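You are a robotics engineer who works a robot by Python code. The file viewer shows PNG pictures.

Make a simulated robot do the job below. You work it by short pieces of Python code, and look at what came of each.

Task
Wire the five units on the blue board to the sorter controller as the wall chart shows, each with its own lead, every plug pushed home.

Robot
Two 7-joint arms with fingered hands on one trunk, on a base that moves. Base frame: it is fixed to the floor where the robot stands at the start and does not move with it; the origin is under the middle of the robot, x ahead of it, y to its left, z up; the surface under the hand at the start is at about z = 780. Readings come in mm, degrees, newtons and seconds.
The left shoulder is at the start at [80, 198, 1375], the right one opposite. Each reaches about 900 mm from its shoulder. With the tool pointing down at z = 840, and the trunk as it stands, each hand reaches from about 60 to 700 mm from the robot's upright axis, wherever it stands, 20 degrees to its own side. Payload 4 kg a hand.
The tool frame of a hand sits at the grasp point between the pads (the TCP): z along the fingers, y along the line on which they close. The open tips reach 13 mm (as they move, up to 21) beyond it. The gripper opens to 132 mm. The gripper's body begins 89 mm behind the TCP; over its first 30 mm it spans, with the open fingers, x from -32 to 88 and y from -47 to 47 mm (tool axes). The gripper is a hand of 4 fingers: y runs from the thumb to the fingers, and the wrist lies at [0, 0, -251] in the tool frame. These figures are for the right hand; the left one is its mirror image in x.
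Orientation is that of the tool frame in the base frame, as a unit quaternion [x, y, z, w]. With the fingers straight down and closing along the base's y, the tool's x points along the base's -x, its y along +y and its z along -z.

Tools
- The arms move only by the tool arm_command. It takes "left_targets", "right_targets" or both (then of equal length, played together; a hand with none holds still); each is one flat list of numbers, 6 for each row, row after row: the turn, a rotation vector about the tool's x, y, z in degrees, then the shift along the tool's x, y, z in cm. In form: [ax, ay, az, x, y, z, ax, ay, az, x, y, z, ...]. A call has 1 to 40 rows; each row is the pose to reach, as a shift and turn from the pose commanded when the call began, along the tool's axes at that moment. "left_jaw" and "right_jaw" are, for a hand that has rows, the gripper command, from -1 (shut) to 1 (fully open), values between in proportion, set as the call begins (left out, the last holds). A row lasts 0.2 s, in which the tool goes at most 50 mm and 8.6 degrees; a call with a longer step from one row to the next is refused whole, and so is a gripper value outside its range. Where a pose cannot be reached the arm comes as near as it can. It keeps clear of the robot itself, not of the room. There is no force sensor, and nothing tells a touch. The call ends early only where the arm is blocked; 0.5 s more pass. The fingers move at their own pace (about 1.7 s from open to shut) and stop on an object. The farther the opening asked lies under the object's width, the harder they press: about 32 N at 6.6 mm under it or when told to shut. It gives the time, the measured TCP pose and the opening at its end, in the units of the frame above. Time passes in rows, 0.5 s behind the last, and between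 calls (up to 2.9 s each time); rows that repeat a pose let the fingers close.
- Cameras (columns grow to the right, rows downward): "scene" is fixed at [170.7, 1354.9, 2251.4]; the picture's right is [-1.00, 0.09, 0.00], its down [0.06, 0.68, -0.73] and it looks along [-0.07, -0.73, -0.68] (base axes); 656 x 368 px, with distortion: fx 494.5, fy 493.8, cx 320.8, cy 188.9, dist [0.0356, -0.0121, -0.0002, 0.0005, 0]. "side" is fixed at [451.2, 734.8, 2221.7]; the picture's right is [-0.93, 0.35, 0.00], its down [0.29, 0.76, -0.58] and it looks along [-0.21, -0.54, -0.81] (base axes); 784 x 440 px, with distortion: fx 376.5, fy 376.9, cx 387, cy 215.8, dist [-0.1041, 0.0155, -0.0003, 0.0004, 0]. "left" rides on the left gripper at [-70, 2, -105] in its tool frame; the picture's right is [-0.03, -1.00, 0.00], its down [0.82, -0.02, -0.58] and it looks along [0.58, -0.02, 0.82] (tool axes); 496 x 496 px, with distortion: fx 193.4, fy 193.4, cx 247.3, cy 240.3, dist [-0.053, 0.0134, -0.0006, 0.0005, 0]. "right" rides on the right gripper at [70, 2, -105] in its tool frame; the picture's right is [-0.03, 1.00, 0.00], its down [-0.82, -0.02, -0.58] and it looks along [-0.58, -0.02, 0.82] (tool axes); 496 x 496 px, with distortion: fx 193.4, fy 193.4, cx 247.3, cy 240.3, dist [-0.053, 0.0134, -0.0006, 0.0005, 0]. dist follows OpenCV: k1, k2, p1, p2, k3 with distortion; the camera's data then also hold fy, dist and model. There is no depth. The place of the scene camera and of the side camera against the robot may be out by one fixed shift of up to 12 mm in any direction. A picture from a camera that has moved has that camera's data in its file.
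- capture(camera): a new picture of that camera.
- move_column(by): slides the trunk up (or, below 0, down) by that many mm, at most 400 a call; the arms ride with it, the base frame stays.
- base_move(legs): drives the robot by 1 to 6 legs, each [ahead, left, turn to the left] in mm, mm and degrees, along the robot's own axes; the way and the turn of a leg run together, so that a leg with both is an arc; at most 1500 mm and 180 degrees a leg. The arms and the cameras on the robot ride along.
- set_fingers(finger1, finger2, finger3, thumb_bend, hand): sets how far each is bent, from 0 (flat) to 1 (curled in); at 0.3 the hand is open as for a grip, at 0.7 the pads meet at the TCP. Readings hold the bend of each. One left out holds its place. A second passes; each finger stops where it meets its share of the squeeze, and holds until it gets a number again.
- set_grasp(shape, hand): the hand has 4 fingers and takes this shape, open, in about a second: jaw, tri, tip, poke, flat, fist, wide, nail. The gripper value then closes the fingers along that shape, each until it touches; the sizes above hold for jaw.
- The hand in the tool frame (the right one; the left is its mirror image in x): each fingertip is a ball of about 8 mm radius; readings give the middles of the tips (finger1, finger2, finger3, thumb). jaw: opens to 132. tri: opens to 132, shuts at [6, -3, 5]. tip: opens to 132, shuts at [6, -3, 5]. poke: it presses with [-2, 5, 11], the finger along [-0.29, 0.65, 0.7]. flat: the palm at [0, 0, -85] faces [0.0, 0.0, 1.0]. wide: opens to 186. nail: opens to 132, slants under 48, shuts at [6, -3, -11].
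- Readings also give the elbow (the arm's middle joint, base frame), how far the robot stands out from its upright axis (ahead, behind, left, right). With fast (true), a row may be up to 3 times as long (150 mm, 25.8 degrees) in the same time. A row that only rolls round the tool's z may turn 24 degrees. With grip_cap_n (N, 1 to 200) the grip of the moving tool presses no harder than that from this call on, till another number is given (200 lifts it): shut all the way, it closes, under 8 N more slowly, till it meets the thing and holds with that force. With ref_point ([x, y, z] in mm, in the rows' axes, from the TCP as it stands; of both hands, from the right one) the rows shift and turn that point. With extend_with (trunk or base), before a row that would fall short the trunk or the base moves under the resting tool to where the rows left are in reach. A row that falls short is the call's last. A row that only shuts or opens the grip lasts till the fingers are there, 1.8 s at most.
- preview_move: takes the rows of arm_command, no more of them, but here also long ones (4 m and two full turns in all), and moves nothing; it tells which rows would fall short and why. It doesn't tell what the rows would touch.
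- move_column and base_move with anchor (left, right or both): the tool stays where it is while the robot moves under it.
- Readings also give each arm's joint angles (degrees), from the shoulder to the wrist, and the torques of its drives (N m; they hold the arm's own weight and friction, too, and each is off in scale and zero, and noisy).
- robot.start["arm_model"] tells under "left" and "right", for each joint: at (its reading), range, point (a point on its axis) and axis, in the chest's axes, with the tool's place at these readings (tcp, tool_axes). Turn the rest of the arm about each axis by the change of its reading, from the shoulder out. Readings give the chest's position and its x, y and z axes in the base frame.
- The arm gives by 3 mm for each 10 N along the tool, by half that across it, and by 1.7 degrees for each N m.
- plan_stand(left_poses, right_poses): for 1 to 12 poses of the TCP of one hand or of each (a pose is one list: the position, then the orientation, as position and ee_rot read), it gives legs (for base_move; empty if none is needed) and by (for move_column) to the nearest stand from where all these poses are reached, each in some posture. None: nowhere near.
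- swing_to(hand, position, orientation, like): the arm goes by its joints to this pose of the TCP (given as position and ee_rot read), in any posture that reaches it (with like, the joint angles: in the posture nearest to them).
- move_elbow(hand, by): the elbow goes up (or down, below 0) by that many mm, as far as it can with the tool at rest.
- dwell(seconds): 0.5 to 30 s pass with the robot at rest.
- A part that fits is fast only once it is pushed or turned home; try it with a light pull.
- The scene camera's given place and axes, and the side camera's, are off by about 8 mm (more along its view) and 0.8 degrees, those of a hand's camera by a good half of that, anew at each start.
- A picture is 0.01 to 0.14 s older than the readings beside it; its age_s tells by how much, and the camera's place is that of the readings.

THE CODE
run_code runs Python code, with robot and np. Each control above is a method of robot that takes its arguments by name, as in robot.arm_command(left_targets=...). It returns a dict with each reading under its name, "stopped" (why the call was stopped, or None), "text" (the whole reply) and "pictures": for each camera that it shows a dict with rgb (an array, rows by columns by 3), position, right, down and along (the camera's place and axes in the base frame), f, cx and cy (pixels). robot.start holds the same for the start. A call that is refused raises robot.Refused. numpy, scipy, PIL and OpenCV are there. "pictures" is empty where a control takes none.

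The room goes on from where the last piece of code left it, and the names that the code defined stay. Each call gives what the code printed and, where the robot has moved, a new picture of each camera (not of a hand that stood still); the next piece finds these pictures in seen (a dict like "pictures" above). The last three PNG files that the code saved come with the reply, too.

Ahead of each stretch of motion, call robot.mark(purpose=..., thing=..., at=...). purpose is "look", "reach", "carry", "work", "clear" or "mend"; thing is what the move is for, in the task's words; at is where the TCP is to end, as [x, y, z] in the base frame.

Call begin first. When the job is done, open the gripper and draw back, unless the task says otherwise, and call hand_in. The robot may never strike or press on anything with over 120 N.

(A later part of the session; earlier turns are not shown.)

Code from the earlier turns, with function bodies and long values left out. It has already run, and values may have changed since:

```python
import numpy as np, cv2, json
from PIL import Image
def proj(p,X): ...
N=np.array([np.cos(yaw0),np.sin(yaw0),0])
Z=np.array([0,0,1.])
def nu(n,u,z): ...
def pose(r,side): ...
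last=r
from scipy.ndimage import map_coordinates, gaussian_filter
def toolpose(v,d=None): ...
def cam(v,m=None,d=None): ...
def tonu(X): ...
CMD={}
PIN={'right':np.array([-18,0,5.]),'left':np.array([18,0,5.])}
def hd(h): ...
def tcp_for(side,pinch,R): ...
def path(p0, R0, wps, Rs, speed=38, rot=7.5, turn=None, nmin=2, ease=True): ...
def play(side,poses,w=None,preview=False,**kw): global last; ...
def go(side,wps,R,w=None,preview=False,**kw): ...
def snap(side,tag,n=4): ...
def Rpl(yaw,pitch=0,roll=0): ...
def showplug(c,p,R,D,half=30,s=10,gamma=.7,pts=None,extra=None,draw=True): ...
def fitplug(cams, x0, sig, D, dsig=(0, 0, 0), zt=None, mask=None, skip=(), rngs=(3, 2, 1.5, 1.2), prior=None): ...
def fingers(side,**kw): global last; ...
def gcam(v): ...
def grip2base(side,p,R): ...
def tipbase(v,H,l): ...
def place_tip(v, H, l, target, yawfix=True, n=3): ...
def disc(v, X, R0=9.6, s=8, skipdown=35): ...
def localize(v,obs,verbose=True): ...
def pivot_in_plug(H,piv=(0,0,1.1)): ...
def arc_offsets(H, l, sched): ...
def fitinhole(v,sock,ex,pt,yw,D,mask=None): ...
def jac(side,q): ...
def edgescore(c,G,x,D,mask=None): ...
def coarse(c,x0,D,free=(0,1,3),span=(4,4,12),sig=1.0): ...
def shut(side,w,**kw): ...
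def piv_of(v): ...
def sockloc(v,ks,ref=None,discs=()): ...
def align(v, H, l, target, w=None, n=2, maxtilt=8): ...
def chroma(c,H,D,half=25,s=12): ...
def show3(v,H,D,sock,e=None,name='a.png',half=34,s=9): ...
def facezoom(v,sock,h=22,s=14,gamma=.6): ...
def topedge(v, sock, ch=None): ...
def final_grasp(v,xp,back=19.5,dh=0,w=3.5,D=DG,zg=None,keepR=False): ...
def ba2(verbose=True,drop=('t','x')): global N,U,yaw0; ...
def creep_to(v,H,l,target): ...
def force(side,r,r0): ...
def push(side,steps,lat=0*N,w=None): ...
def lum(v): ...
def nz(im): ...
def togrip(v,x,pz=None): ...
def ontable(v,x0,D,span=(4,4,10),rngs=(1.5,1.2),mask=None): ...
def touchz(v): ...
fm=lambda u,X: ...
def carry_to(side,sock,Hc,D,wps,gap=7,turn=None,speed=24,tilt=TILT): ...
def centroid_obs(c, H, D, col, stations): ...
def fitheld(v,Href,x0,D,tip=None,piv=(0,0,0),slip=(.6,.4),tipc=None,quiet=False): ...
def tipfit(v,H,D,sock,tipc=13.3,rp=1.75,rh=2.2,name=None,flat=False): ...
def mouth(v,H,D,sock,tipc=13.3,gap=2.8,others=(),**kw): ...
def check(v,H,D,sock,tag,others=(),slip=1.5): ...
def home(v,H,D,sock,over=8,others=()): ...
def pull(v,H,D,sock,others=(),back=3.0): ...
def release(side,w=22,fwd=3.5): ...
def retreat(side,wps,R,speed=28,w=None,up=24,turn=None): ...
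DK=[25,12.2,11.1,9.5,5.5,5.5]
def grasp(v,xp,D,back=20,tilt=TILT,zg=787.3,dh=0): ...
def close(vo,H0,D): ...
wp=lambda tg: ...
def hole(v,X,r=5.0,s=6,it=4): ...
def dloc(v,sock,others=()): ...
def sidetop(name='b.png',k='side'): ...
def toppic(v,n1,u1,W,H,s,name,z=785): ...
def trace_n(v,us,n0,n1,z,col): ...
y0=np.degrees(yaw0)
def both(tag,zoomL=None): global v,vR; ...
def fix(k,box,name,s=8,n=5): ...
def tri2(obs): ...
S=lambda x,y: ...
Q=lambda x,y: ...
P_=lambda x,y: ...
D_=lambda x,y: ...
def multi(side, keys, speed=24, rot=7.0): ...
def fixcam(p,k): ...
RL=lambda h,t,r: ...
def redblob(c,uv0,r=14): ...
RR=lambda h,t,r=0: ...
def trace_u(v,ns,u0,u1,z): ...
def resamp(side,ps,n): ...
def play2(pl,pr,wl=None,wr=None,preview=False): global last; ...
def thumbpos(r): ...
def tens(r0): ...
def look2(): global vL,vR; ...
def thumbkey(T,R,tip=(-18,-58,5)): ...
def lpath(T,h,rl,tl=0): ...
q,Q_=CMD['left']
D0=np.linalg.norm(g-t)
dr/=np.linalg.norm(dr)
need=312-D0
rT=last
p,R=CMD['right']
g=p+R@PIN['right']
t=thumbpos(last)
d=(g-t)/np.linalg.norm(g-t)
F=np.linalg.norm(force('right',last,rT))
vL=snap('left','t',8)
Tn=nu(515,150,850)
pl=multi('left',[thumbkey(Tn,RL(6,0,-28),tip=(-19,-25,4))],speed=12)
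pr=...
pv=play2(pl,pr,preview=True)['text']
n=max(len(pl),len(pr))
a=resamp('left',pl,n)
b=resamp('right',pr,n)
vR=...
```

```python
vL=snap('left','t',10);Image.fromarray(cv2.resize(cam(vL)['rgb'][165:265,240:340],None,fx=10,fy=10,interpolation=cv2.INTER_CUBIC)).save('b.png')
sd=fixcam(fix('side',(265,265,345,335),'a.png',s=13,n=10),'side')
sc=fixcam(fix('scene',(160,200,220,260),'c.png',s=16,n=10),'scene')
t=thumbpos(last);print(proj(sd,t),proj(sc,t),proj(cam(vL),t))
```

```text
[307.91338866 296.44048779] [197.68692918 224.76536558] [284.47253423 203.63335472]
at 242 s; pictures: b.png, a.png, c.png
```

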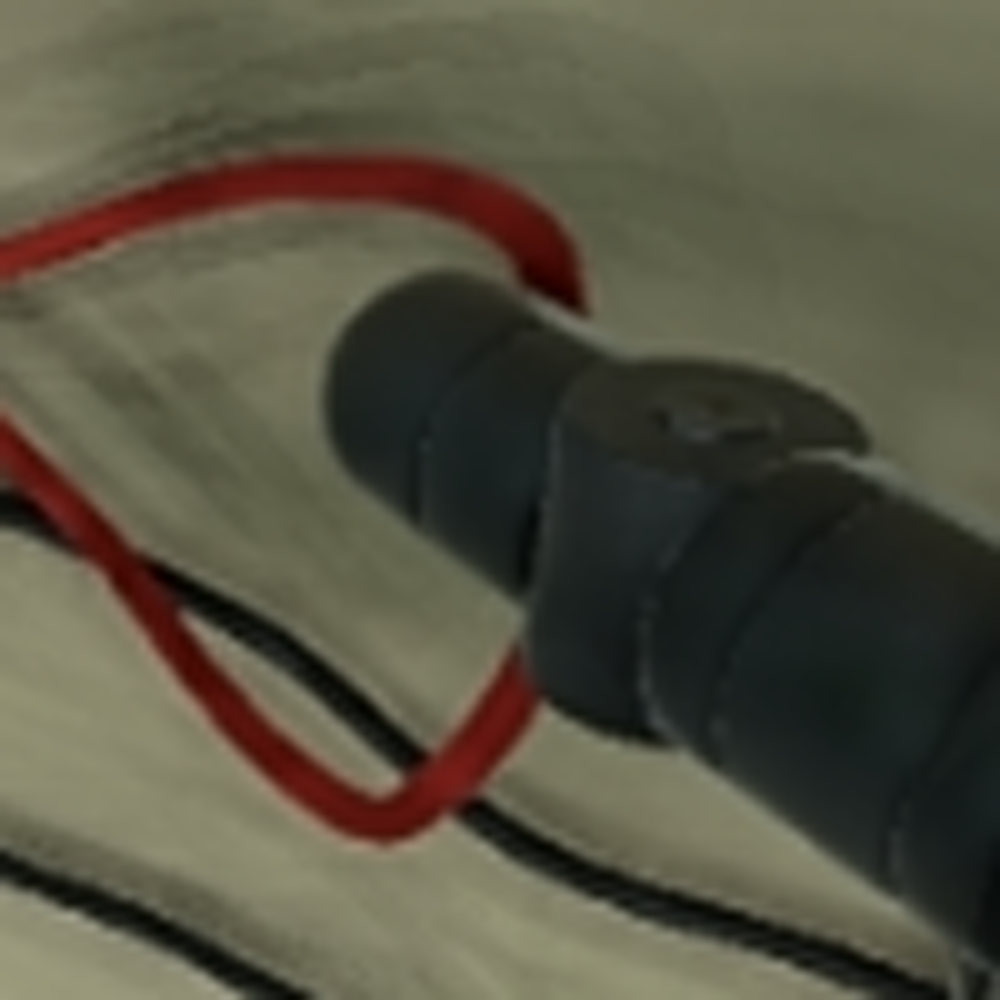

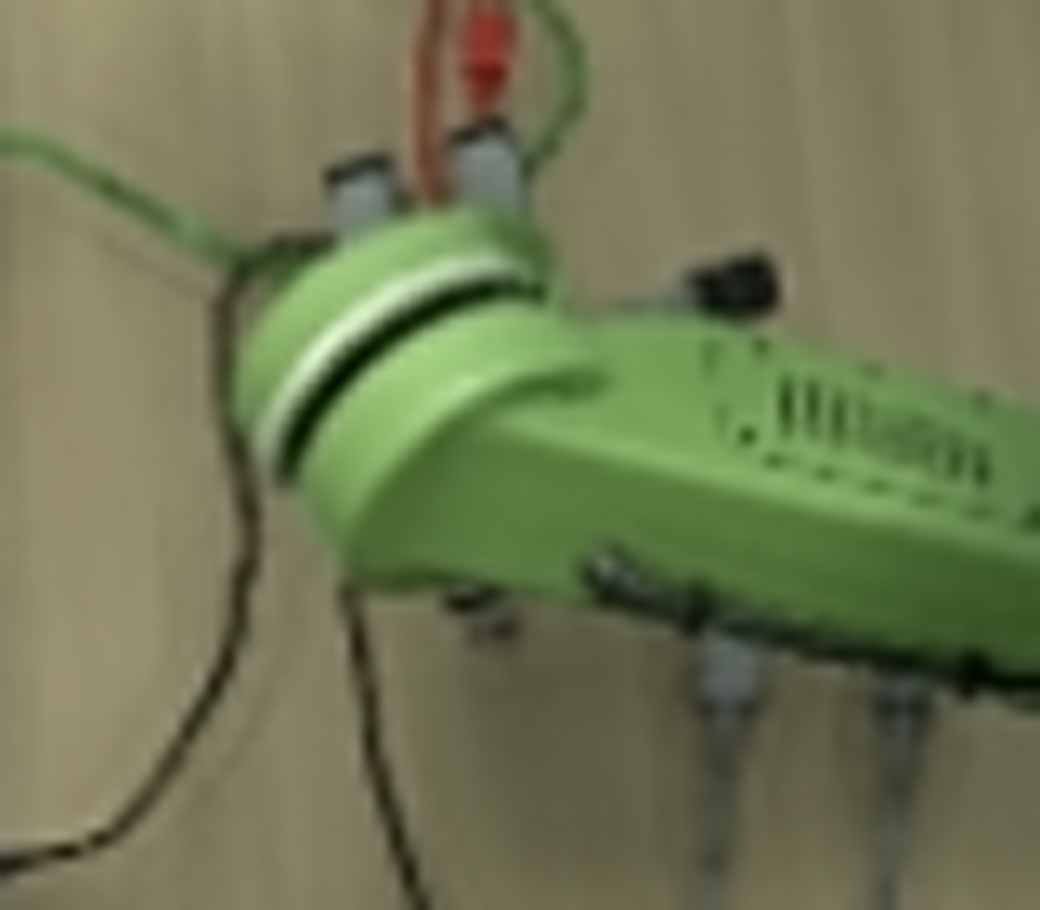

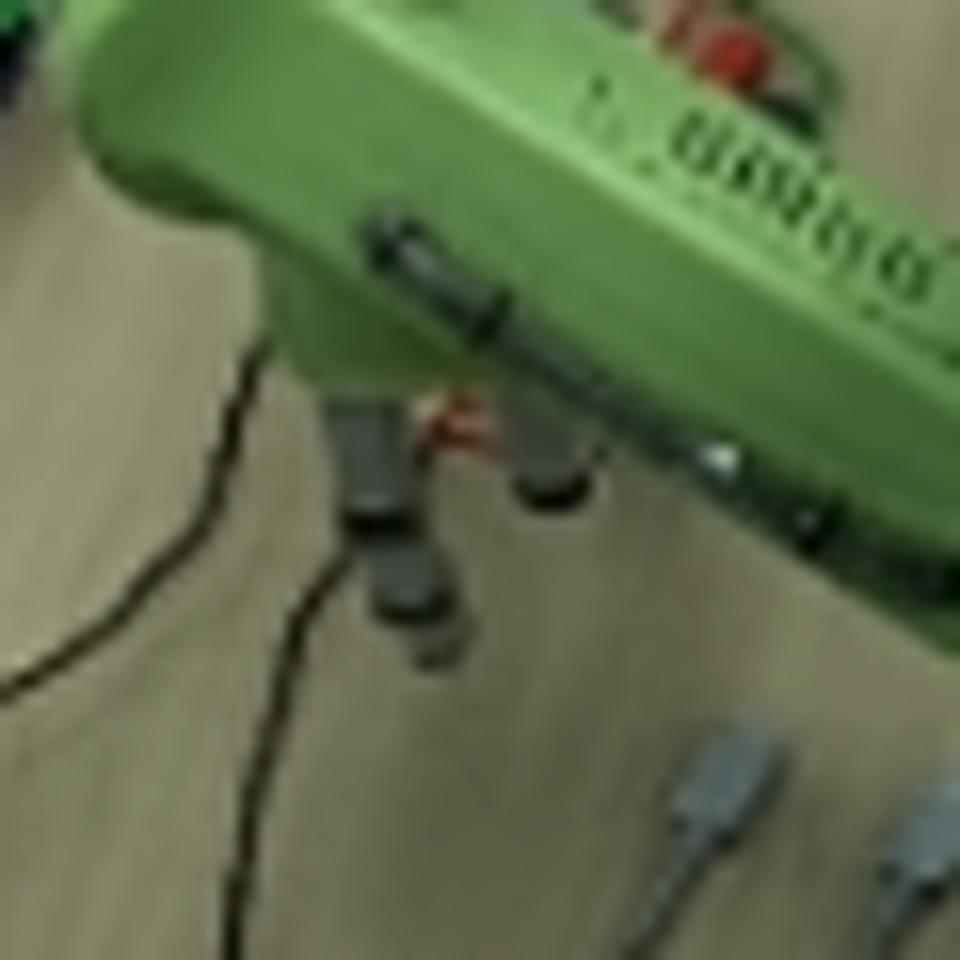

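```python
shut('right',22)
vo=snap('right','r2 down',4)
g=grip2base('right',*toolpose(vo))[0];h_=y0-84
x,e=ontable(vo,[*(g+hd(h_)*3),h_,0,0],DK,span=(5,4,12));H0=togrip(vo,x);print(tonu(x[:3]).round(1),x[3:].round(1),H0.round(1))
Image.fromarray(showplug(cam(vo),x[:3],Rpl(*x[3:]),DK,55,7,pts=e)).save('a.png')
```

```text
t=243.1 stop=None right pinch nu=[ 545.37 -148.31  790.8 ] head=-91.71 zax=[-0.0205  0.1932 -0.9809] w=22.3 meas-cmd=[ 0.37 -0.34  2.36] rot=[0.2  0.03 0.04]
  tips [[18.1, 18.4, 4.8], [-17.9, 19.0, 4.8], [-18.0, -20.0, 5.6], [18.7, -18.6, 5.3]] bend [0.63, 0.63, 0.63, 0.63]
  q [18.7, -38.6, 66.2, 76.0, 138.3, 137.9, 106.3] tau [-1.13, 3.98, 9.48, 6.18, 0.05, 0.04, 0.11] chest z 1271.6
[ 551.5 -151.5  786.3] [-92.6  -0.   -0. ] [ 4.9  5.4 -3.3 -0.9 11.2  0.1]
at 243 s; pictures: scene, right, side, a.png
```

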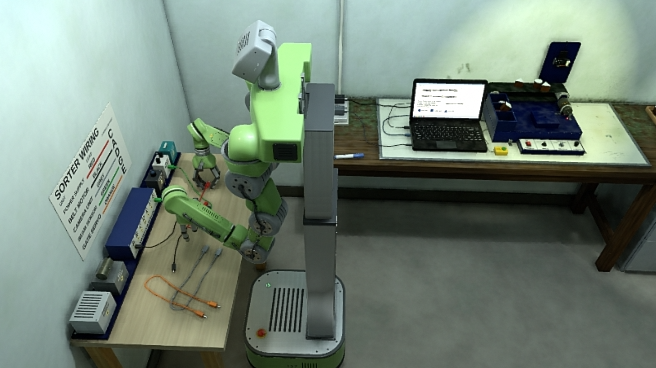

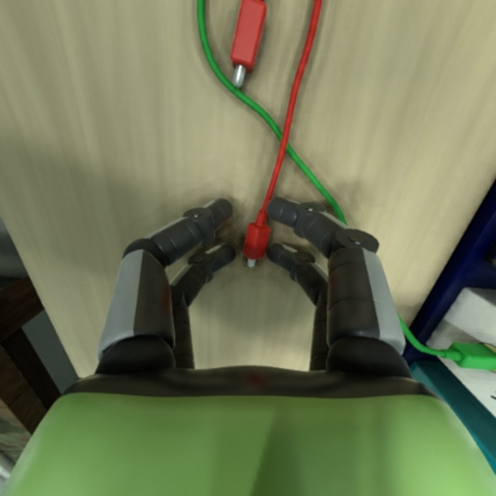

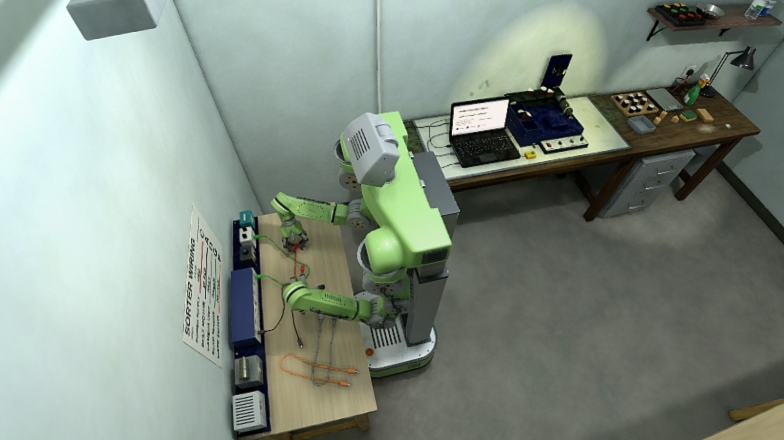

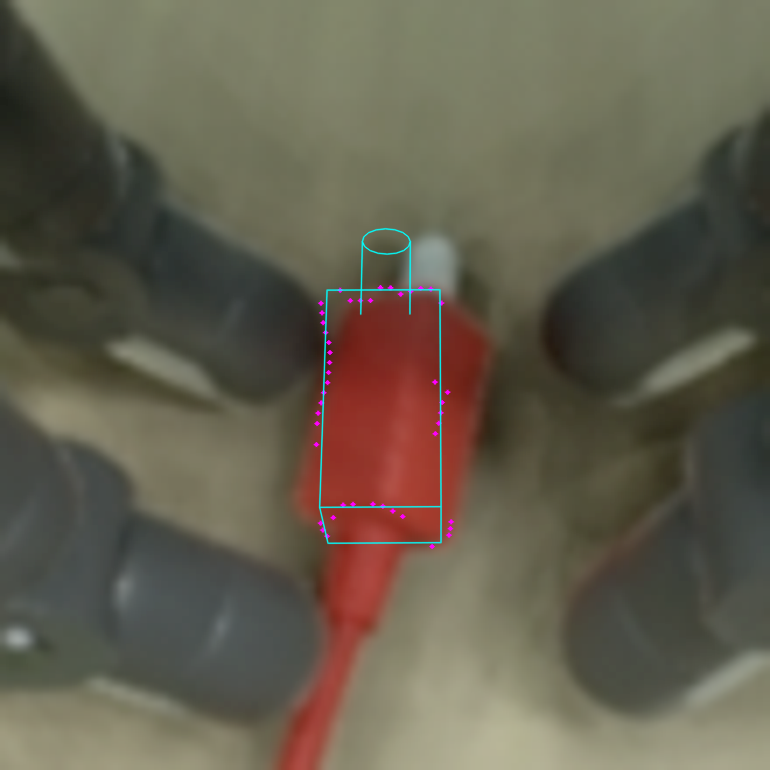

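```python
best=None;c=cam(vo);im=gaussian_filter(np.sqrt(c['rgb'].astype(float)),(1,1,0));G=(np.gradient(im,axis=1),np.gradient(im,axis=0))
for rl in (-45,-35,-25,25,35,45):
    x0=np.array([*nu(546,-151,788.6),y0-96,0,rl]);x1=coarse(c,x0,DK,span=(3,3,6));s_=edgescore(c,G,x1,DK);print(rl,round(s_,2),tonu(x1[:3]).round(1),x1[3:].round(1))
    if best is None or s_>best[0]: best=(s_,x1)
x2,D2,sd_,e=fitplug([c],best[1],[2,2,.7,3,3,8],DK,rngs=(1.5,1.2));print(tonu(x2[:3]).round(1),x2[3:].round(1),togrip(vo,x2).round(1))
Image.fromarray(showplug(c,x2[:3],Rpl(*x2[3:]),DK,55,7,pts=e[0])).save('a.png')
```

```text
-45 68.54 [ 547.9 -149.6  788.6] [-102.9    0.   -45. ]
-35 65.01 [ 547.6 -149.3  788.6] [-105.5    0.   -35. ]
-25 68.25 [ 547.3 -150.   788.6] [-104.5    0.   -25. ]
25 58.7 [ 547.7 -150.3  788.6] [-103.    0.   25.]
35 66.56 [ 547.9 -150.2  788.6] [-102.2    0.    35. ]
45 69.16 [ 548.1 -150.   788.6] [-101.2    0.    45. ]
[ 547.2 -149.9  789. ] [-104.7   -1.5   44. ] [  2.3   1.3  -1.  -13.2   9.5  46.5]
at 243 s; pictures: a.png
```

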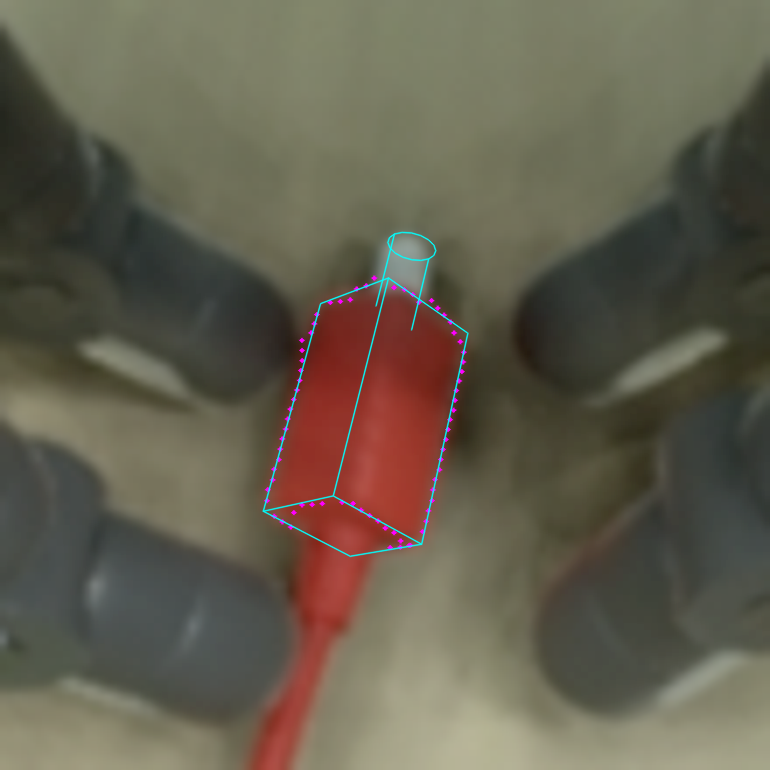

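```python
g=x2[:3]-hd(x2[3])*32;g[2]=787.2
p0=grip2base('right',*CMD['right'])[0];mid=(p0+g)/2+N*2+Z*1.5
R=RR(-90,-17)
robot.mark(purpose='mend',thing='red lead plug: hold it by the neck',at=tcp_for('right',g,R).tolist())
go('right',[mid,g],R,speed=10)
vo=snap('right','neck',4);x3,D2,sd_,e=fitplug([cam(vo)],coarse(cam(vo),x2,DK,span=(3,3,6)),[2,2,.7,3,3,8],DK,rngs=(1.5,1.2));print(tonu(x3[:3]).round(1),x3[3:].round(1),togrip(vo,x3).round(1),pivot_in_plug(togrip(vo,x3),(0,0,0)).round(1))
Image.fromarray(cv2.resize(cam(vo)['rgb'][170:310,180:320],None,fx=7,fy=7,interpolation=cv2.INTER_CUBIC)).save('c.png')
```

```text
t=244.3 stop=None right pinch nu=[ 552.25 -119.35  790.27] head=-97.96 zax=[ 0.0004  0.2917 -0.9565] w=22.0 meas-cmd=[ 1.22 -1.21  3.06] rot=[-0.04  0.04 -0.2 ]
  tips [[18.1, 18.4, 4.8], [-17.9, 19.0, 4.8], [-18.2, -19.0, 4.8], [18.7, -18.6, 5.3]] bend [0.63, 0.63, 0.63, 0.63]
  q [18.0, -36.2, 62.7, 77.4, 144.0, 138.8, 114.4] tau [-1.39, 2.62, 7.72, 4.62, 0.3, 0.31, 0.03] chest z 1273.8
[ 547.6 -150.6  789.1] [-101.2   -1.7   35.4] [30.4 -4.6  8.  -3.4 15.3 36.4] [-31.7   2.5  -1.4]
at 245 s; pictures: scene, right, side, c.png
```

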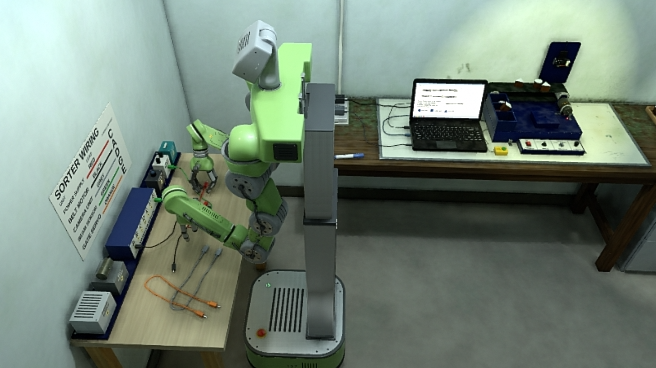

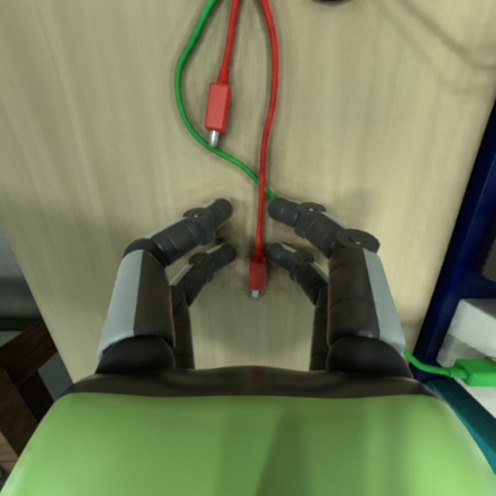

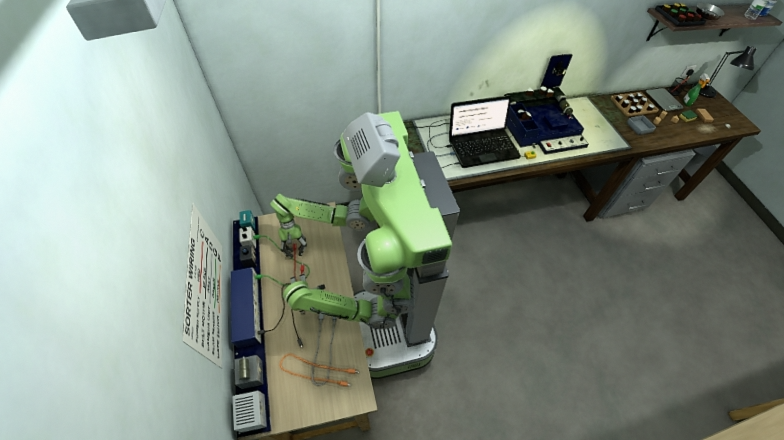

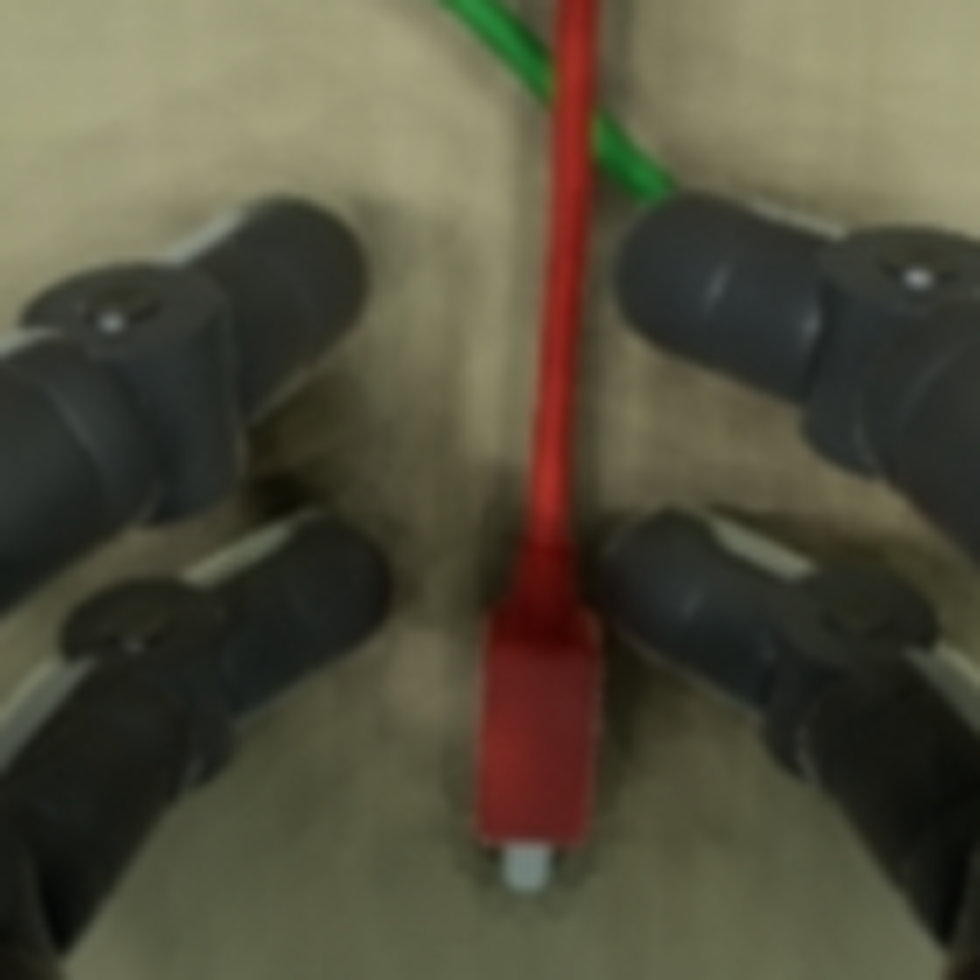

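```python
x,e=ontable(vo,[*nu(553,-151,786),y0-93,0,0],DK,span=(4,4,8));H0=togrip(vo,x);l=pivot_in_plug(H0,(0,0,0));print(tonu(x[:3]).round(1),x[3:].round(1),H0.round(1),l.round(1))
dv=Rpl(x[3])@np.array([-31.5-l[0],-l[1],0]);print(tonu(dv))
p,R=CMD['right'];play('right',[(p+dv*.6+Z*1.5,R),(p+dv,R)]);shut('right',0)
vR=snap('right','neck held',4)
Image.fromarray(cv2.resize(cam(vR)['rgb'][170:310,180:320],None,fx=7,fy=7,interpolation=cv2.INTER_CUBIC)).save('c.png');tens(last)
```

```text
[ 555.7 -150.1  786.3] [-102.7   -0.1   -0.5] [30.7  3.4  5.1 -4.9 16.8  1. ] [-30.5  -6.    4. ]
[6.03304102 0.53237767 0.        ]
t=245.5 stop=None right pinch nu=[ 556.25 -117.85  790.41] head=-98.00 zax=[-0.0041  0.2954 -0.9554] w=22.7 meas-cmd=[-0.78 -0.28  3.26] rot=[ 0.18  0.29 -0.16]
  tips [[18.1, 18.4, 4.8], [-17.9, 19.0, 4.8], [-17.8, -19.9, 5.2], [18.7, -18.6, 5.3]] bend [0.63, 0.64, 0.63, 0.63]
  q [17.4, -34.8, 62.4, 76.3, 143.9, 139.0, 114.8] tau [-1.86, 4.43, 8.42, 5.31, 0.17, -0.12, 0.08] chest z 1273.7
t=247.0 stop=None right pinch nu=[ 558.14 -117.58  789.78] head=-97.99 zax=[-0.0027  0.2968 -0.9549] w=0.0 meas-cmd=[ 1.11 -0.03  2.66] rot=[ 0.27  0.22 -0.17]
  tips [[17.2, 4.1, 5.2], [-17.5, 6.1, 4.0], [-18.2, -8.4, 3.7], [19.1, -4.9, 3.8]] bend [0.72, 0.71, 0.7, 0.71]
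  q [17.4, -34.8, 62.2, 76.5, 144.2, 138.7, 115.0] tau [-0.91, 4.72, 8.78, 5.66, 0.01, -0.26, 0.12] chest z 1273.6
dist 274.1 dir [ 0.16 -0.96 -0.21] FR [0. 0. 0.] FL [0. 0. 0.]
at 248 s; pictures: scene, right, side, c.png
```

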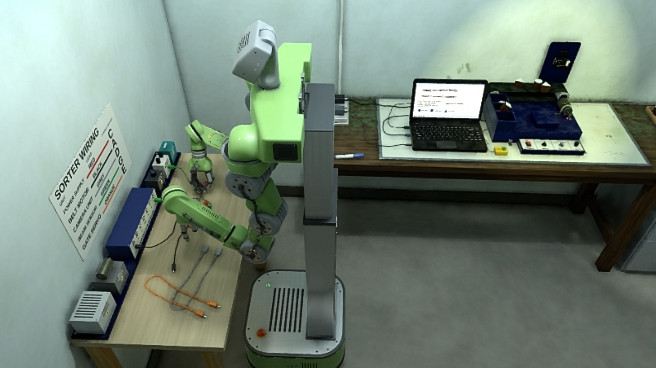

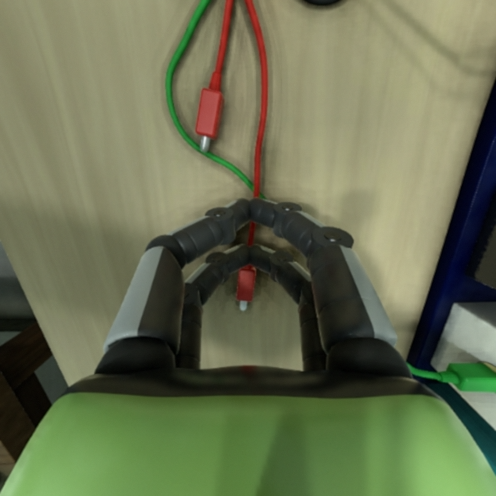

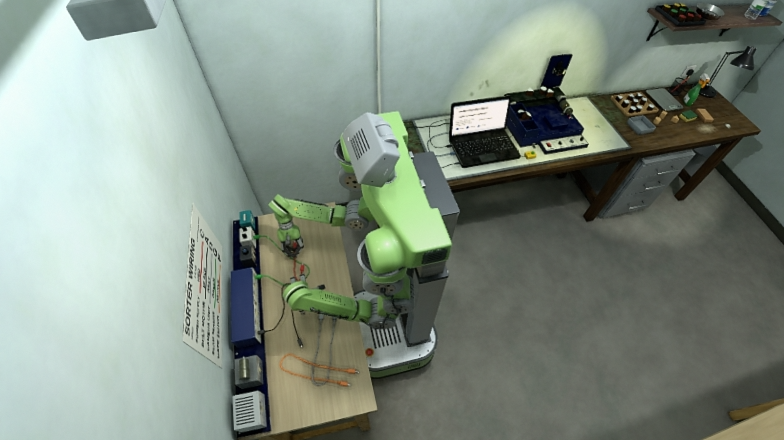

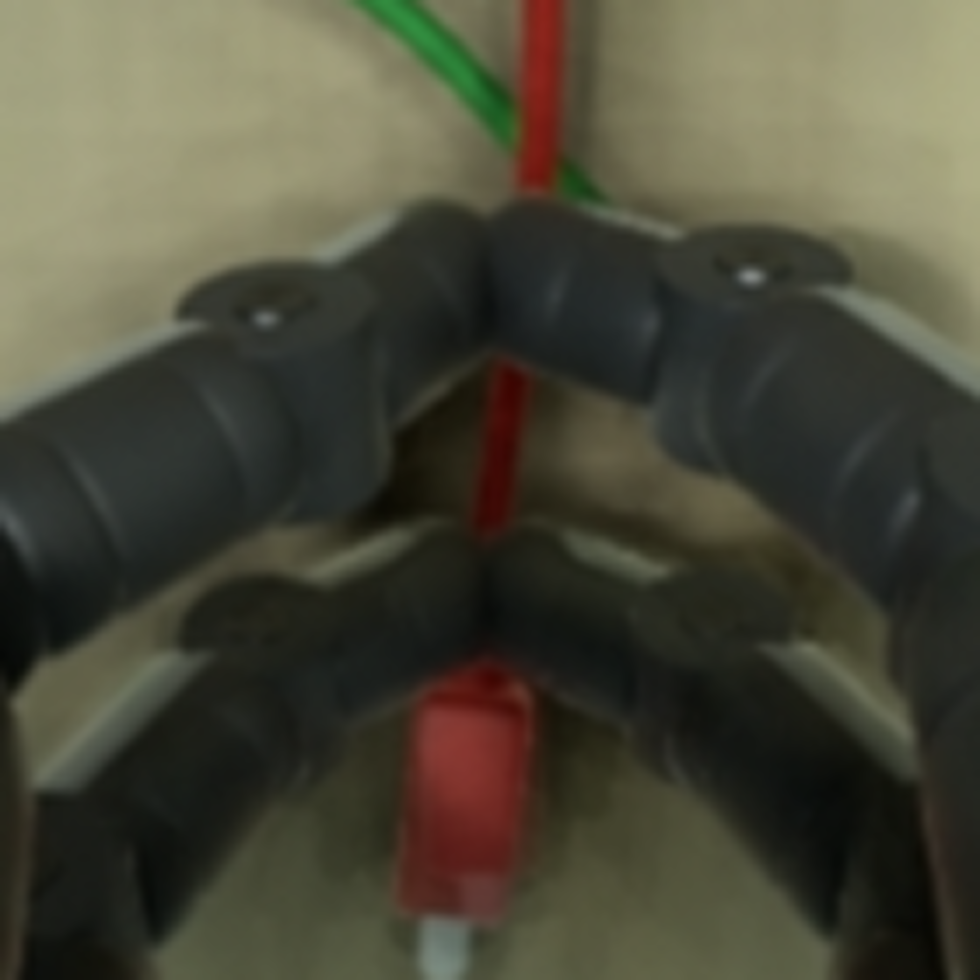

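```python
rT=last
q,Q_=CMD['left'];p,R=pose(last,'right');g=p+R@PIN['right'];t=thumbpos(last);d=(t-g);d[2]=0;d/=np.linalg.norm(d)
ps=[(q+d*k,Q_) for k in (8,20,32,42,49,53)]
pv=play('left',ps,preview=True)['text'];print(pv[:60])
robot.mark(purpose='mend',thing='red lead cord: pull it off the left thumb',at=ps[-1][0].tolist())
play('left',ps);tens(rT)
for i in range(3):
    if np.linalg.norm(force('left',last,rT))<4: break
    last=robot.dwell(seconds=1.5);tens(rT);print(last['left_fingertips'][3],last['right_fingertips'])
vL=snap('left','t',2);Image.fromarray(cv2.resize(cam(vL)['rgb'][130:290,170:370],None,fx=6,fy=6,interpolation=cv2.INTER_CUBIC)).save('b.png')
vR=snap('right','t',1);Image.fromarray(cv2.resize(cam(vR)['rgb'][170:310,180:320],None,fx=6,fy=6,interpolation=cv2.INTER_CUBIC)).save('c.png')
```

```text
every row is in reach
left fingertips at the last pose, as n
t=249.8 stop=None left pinch nu=[544.24 181.33 856.93] head=-2.09 zax=[ 0.0487 -0.4654 -0.8837] w=62.9 meas-cmd=[-1.01 -2.26 -3.97] rot=[ 0.11 -0.15 -0.34]
  tips [[-18.5, 53.2, 4.3], [18.3, 53.9, 6.0], [18.2, -74.0, 5.9], [-19.1, -24.0, 4.9]] bend [0.42, 0.42, 0.29, 0.6]
  q [-3.4, -22.0, 26.5, 118.0, 147.0, 152.0, 49.9] tau [-0.97, 4.39, 7.83, 5.33, 0.24, 0.5, 0.06] chest z 1272.7
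dist 323.2 dir [ 0.16 -0.97 -0.17] FR [-1.1 -2.3  0.3] FL [-0.6 -0.2 -0.7]
at 250 s; pictures: scene, left, side, b.png, c.png
```

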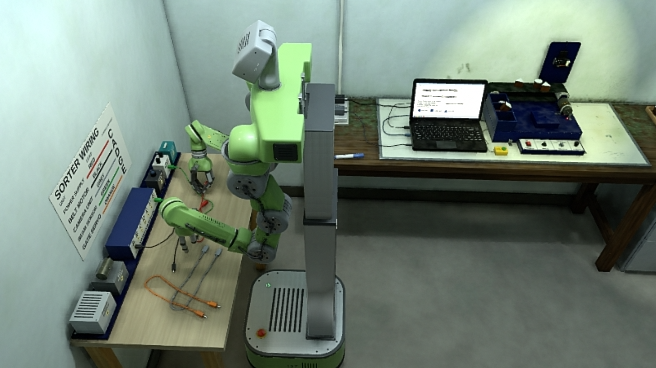

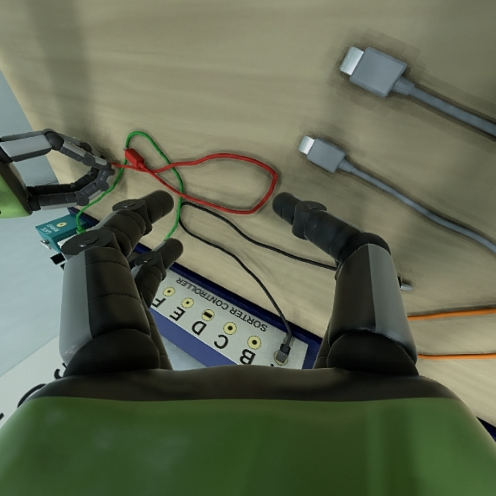

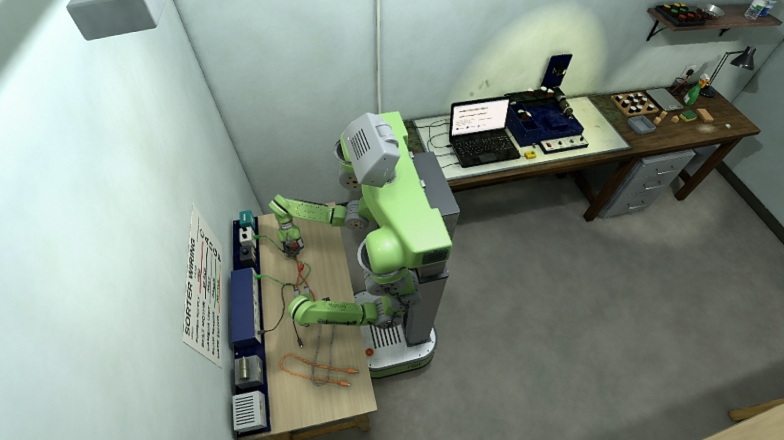

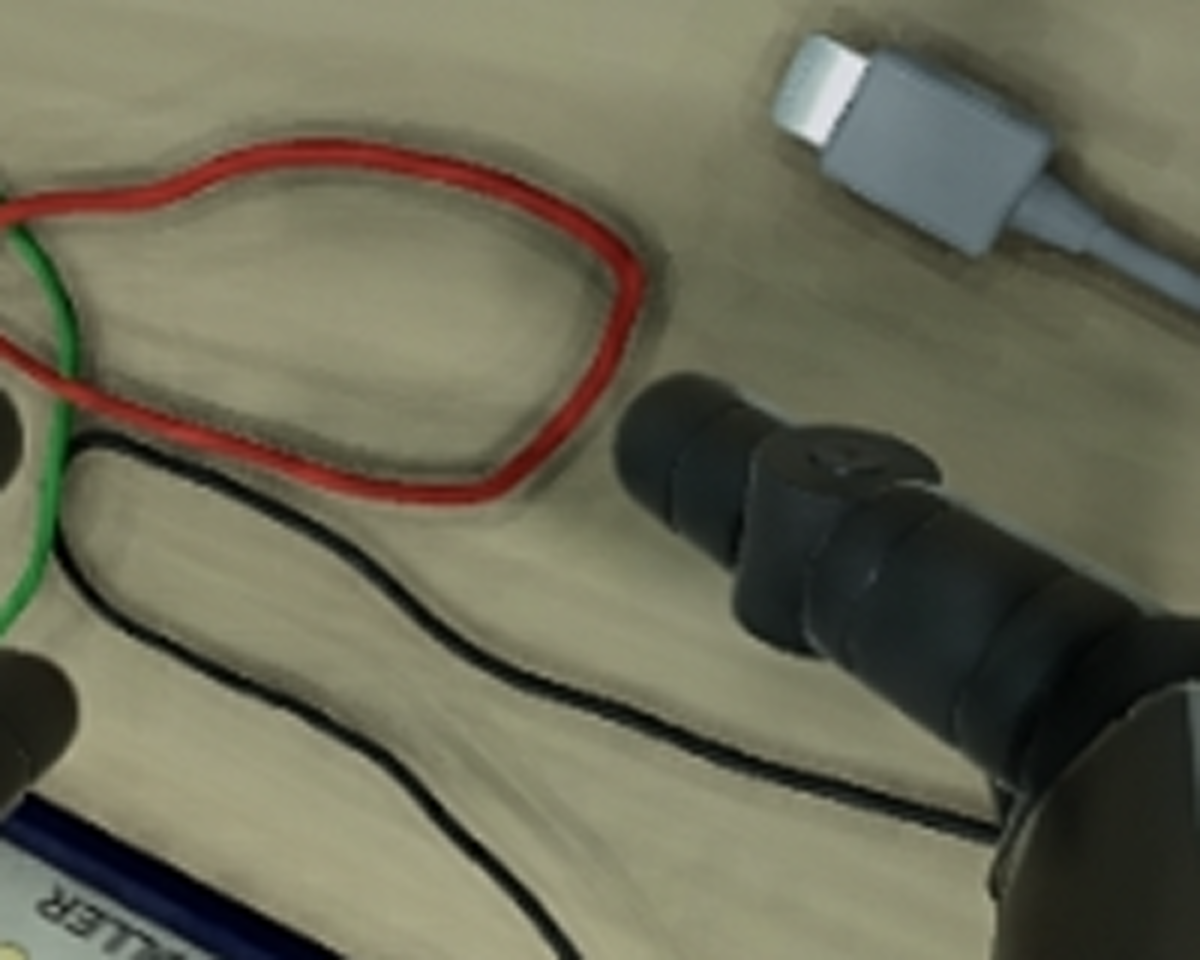

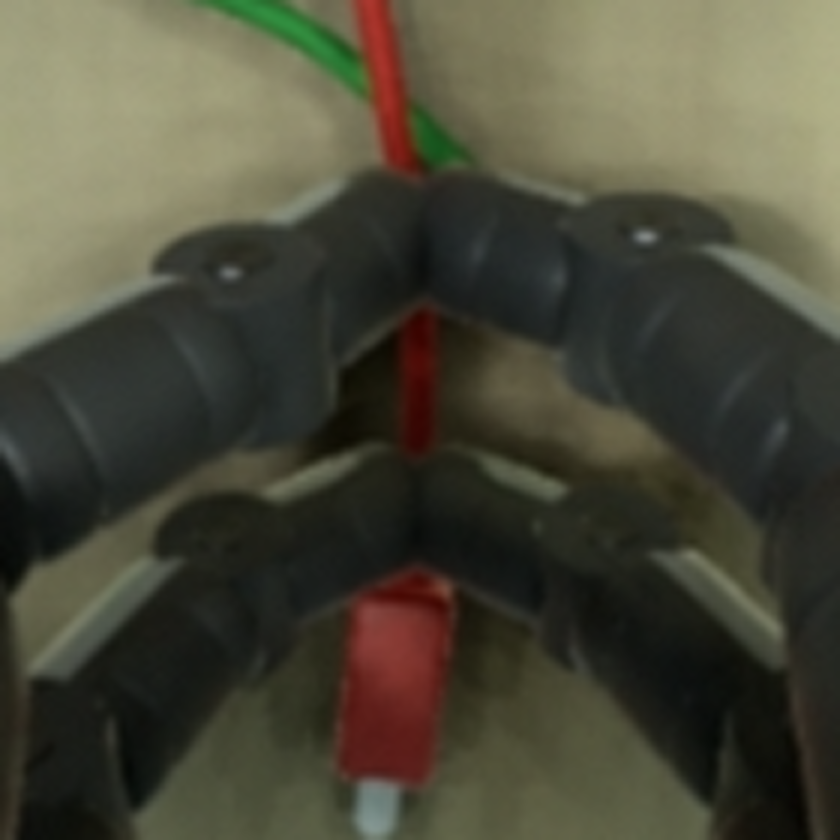

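```python
vL=snap('left','after free',4);toppic(vL,720,420,620,340,2.2,'b.png',z=786)
R=RL(103,-5,0);k2g=nu(578,310,786)-hd(y0+103)*20
pl=multi('left',[(nu(565,235,860),RL(50,-3,-12)),(k2g+Z*48-hd(y0+103)*4,R)],speed=24)
pv=play('left',pl,preview=True)['text'];print(len(pl),pv[:300])
if pv.startswith('every'):
    robot.mark(purpose='reach',thing='black lead plug, for the belt motor',at=tcp_for('left',k2g,R).tolist())
    play2(pl,[CMD['right']],wl=24,wr=24)
    vR=snap('right','r2 open',4);vL=snap('left','over k2',4)
    Image.fromarray(cv2.resize(cam(vR)['rgb'],None,fx=2,fy=2,interpolation=cv2.INTER_CUBIC)).save('c.png')
    Image.fromarray(cv2.resize(cam(vL)['rgb'],None,fx=2,fy=2,interpolation=cv2.INTER_CUBIC)).save('a.png')
```

```text
18 every row is in reach
left fingertips at the last pose, as now bent (base frame): [[673.0, 173.0, 836.0], [670.0, 209.0, 832.0], [542.0, 197.0, 832.0], [595.0, 165.0, 836.0]]
t=254.1 stop=None left pinch nu=[581.27 285.39 832.54] head=95.12 zax=[ 0.0185 -0.0857 -0.9961] w=23.8 meas-cmd=[-2.17 -1.23 -1.45] rot=[-0.04  0.05 -0.14]
  tips [[-17.8, 19.6, 4.6], [17.9, 19.6, 4.1], [18.1, -19.8, 5.7], [-18.8, -19.7, 4.5]] bend [0.63, 0.63, 0.63, 0.62]
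  q [-4.5, -16.7, 39.1, 97.4, 110.2, 165.0, 124.4] tau [-0.77, 6.83, 9.24, 5.9, 0.06, 0.13, 0.02] chest z 1272.7
t=254.1 stop=None right pinch nu=[ 558.88 -117.11  790.12] head=-97.77 zax=[ 0.0026  0.2946 -0.9556] w=23.4 meas-cmd=[1.75 0.47 2.96] rot=[ 0.13 -0.14 -0.06]
  tips [[17.9, 19.7, 5.2], [-17.9, 19.1, 4.7], [-18.1, -18.2, 4.6], [18.4, -19.7, 5.8]] bend [0.63, 0.64, 0.64, 0.63]
  q [17.5, -34.8, 62.2, 76.6, 144.4, 138.6, 115.0] tau [-0.77, 3.04, 8.33, 5.28, -0.16, 0.03, 0.08] chest z 1272.7
at 254 s; pictures: scene, right, left, side, b.png, c.png, a.png
```

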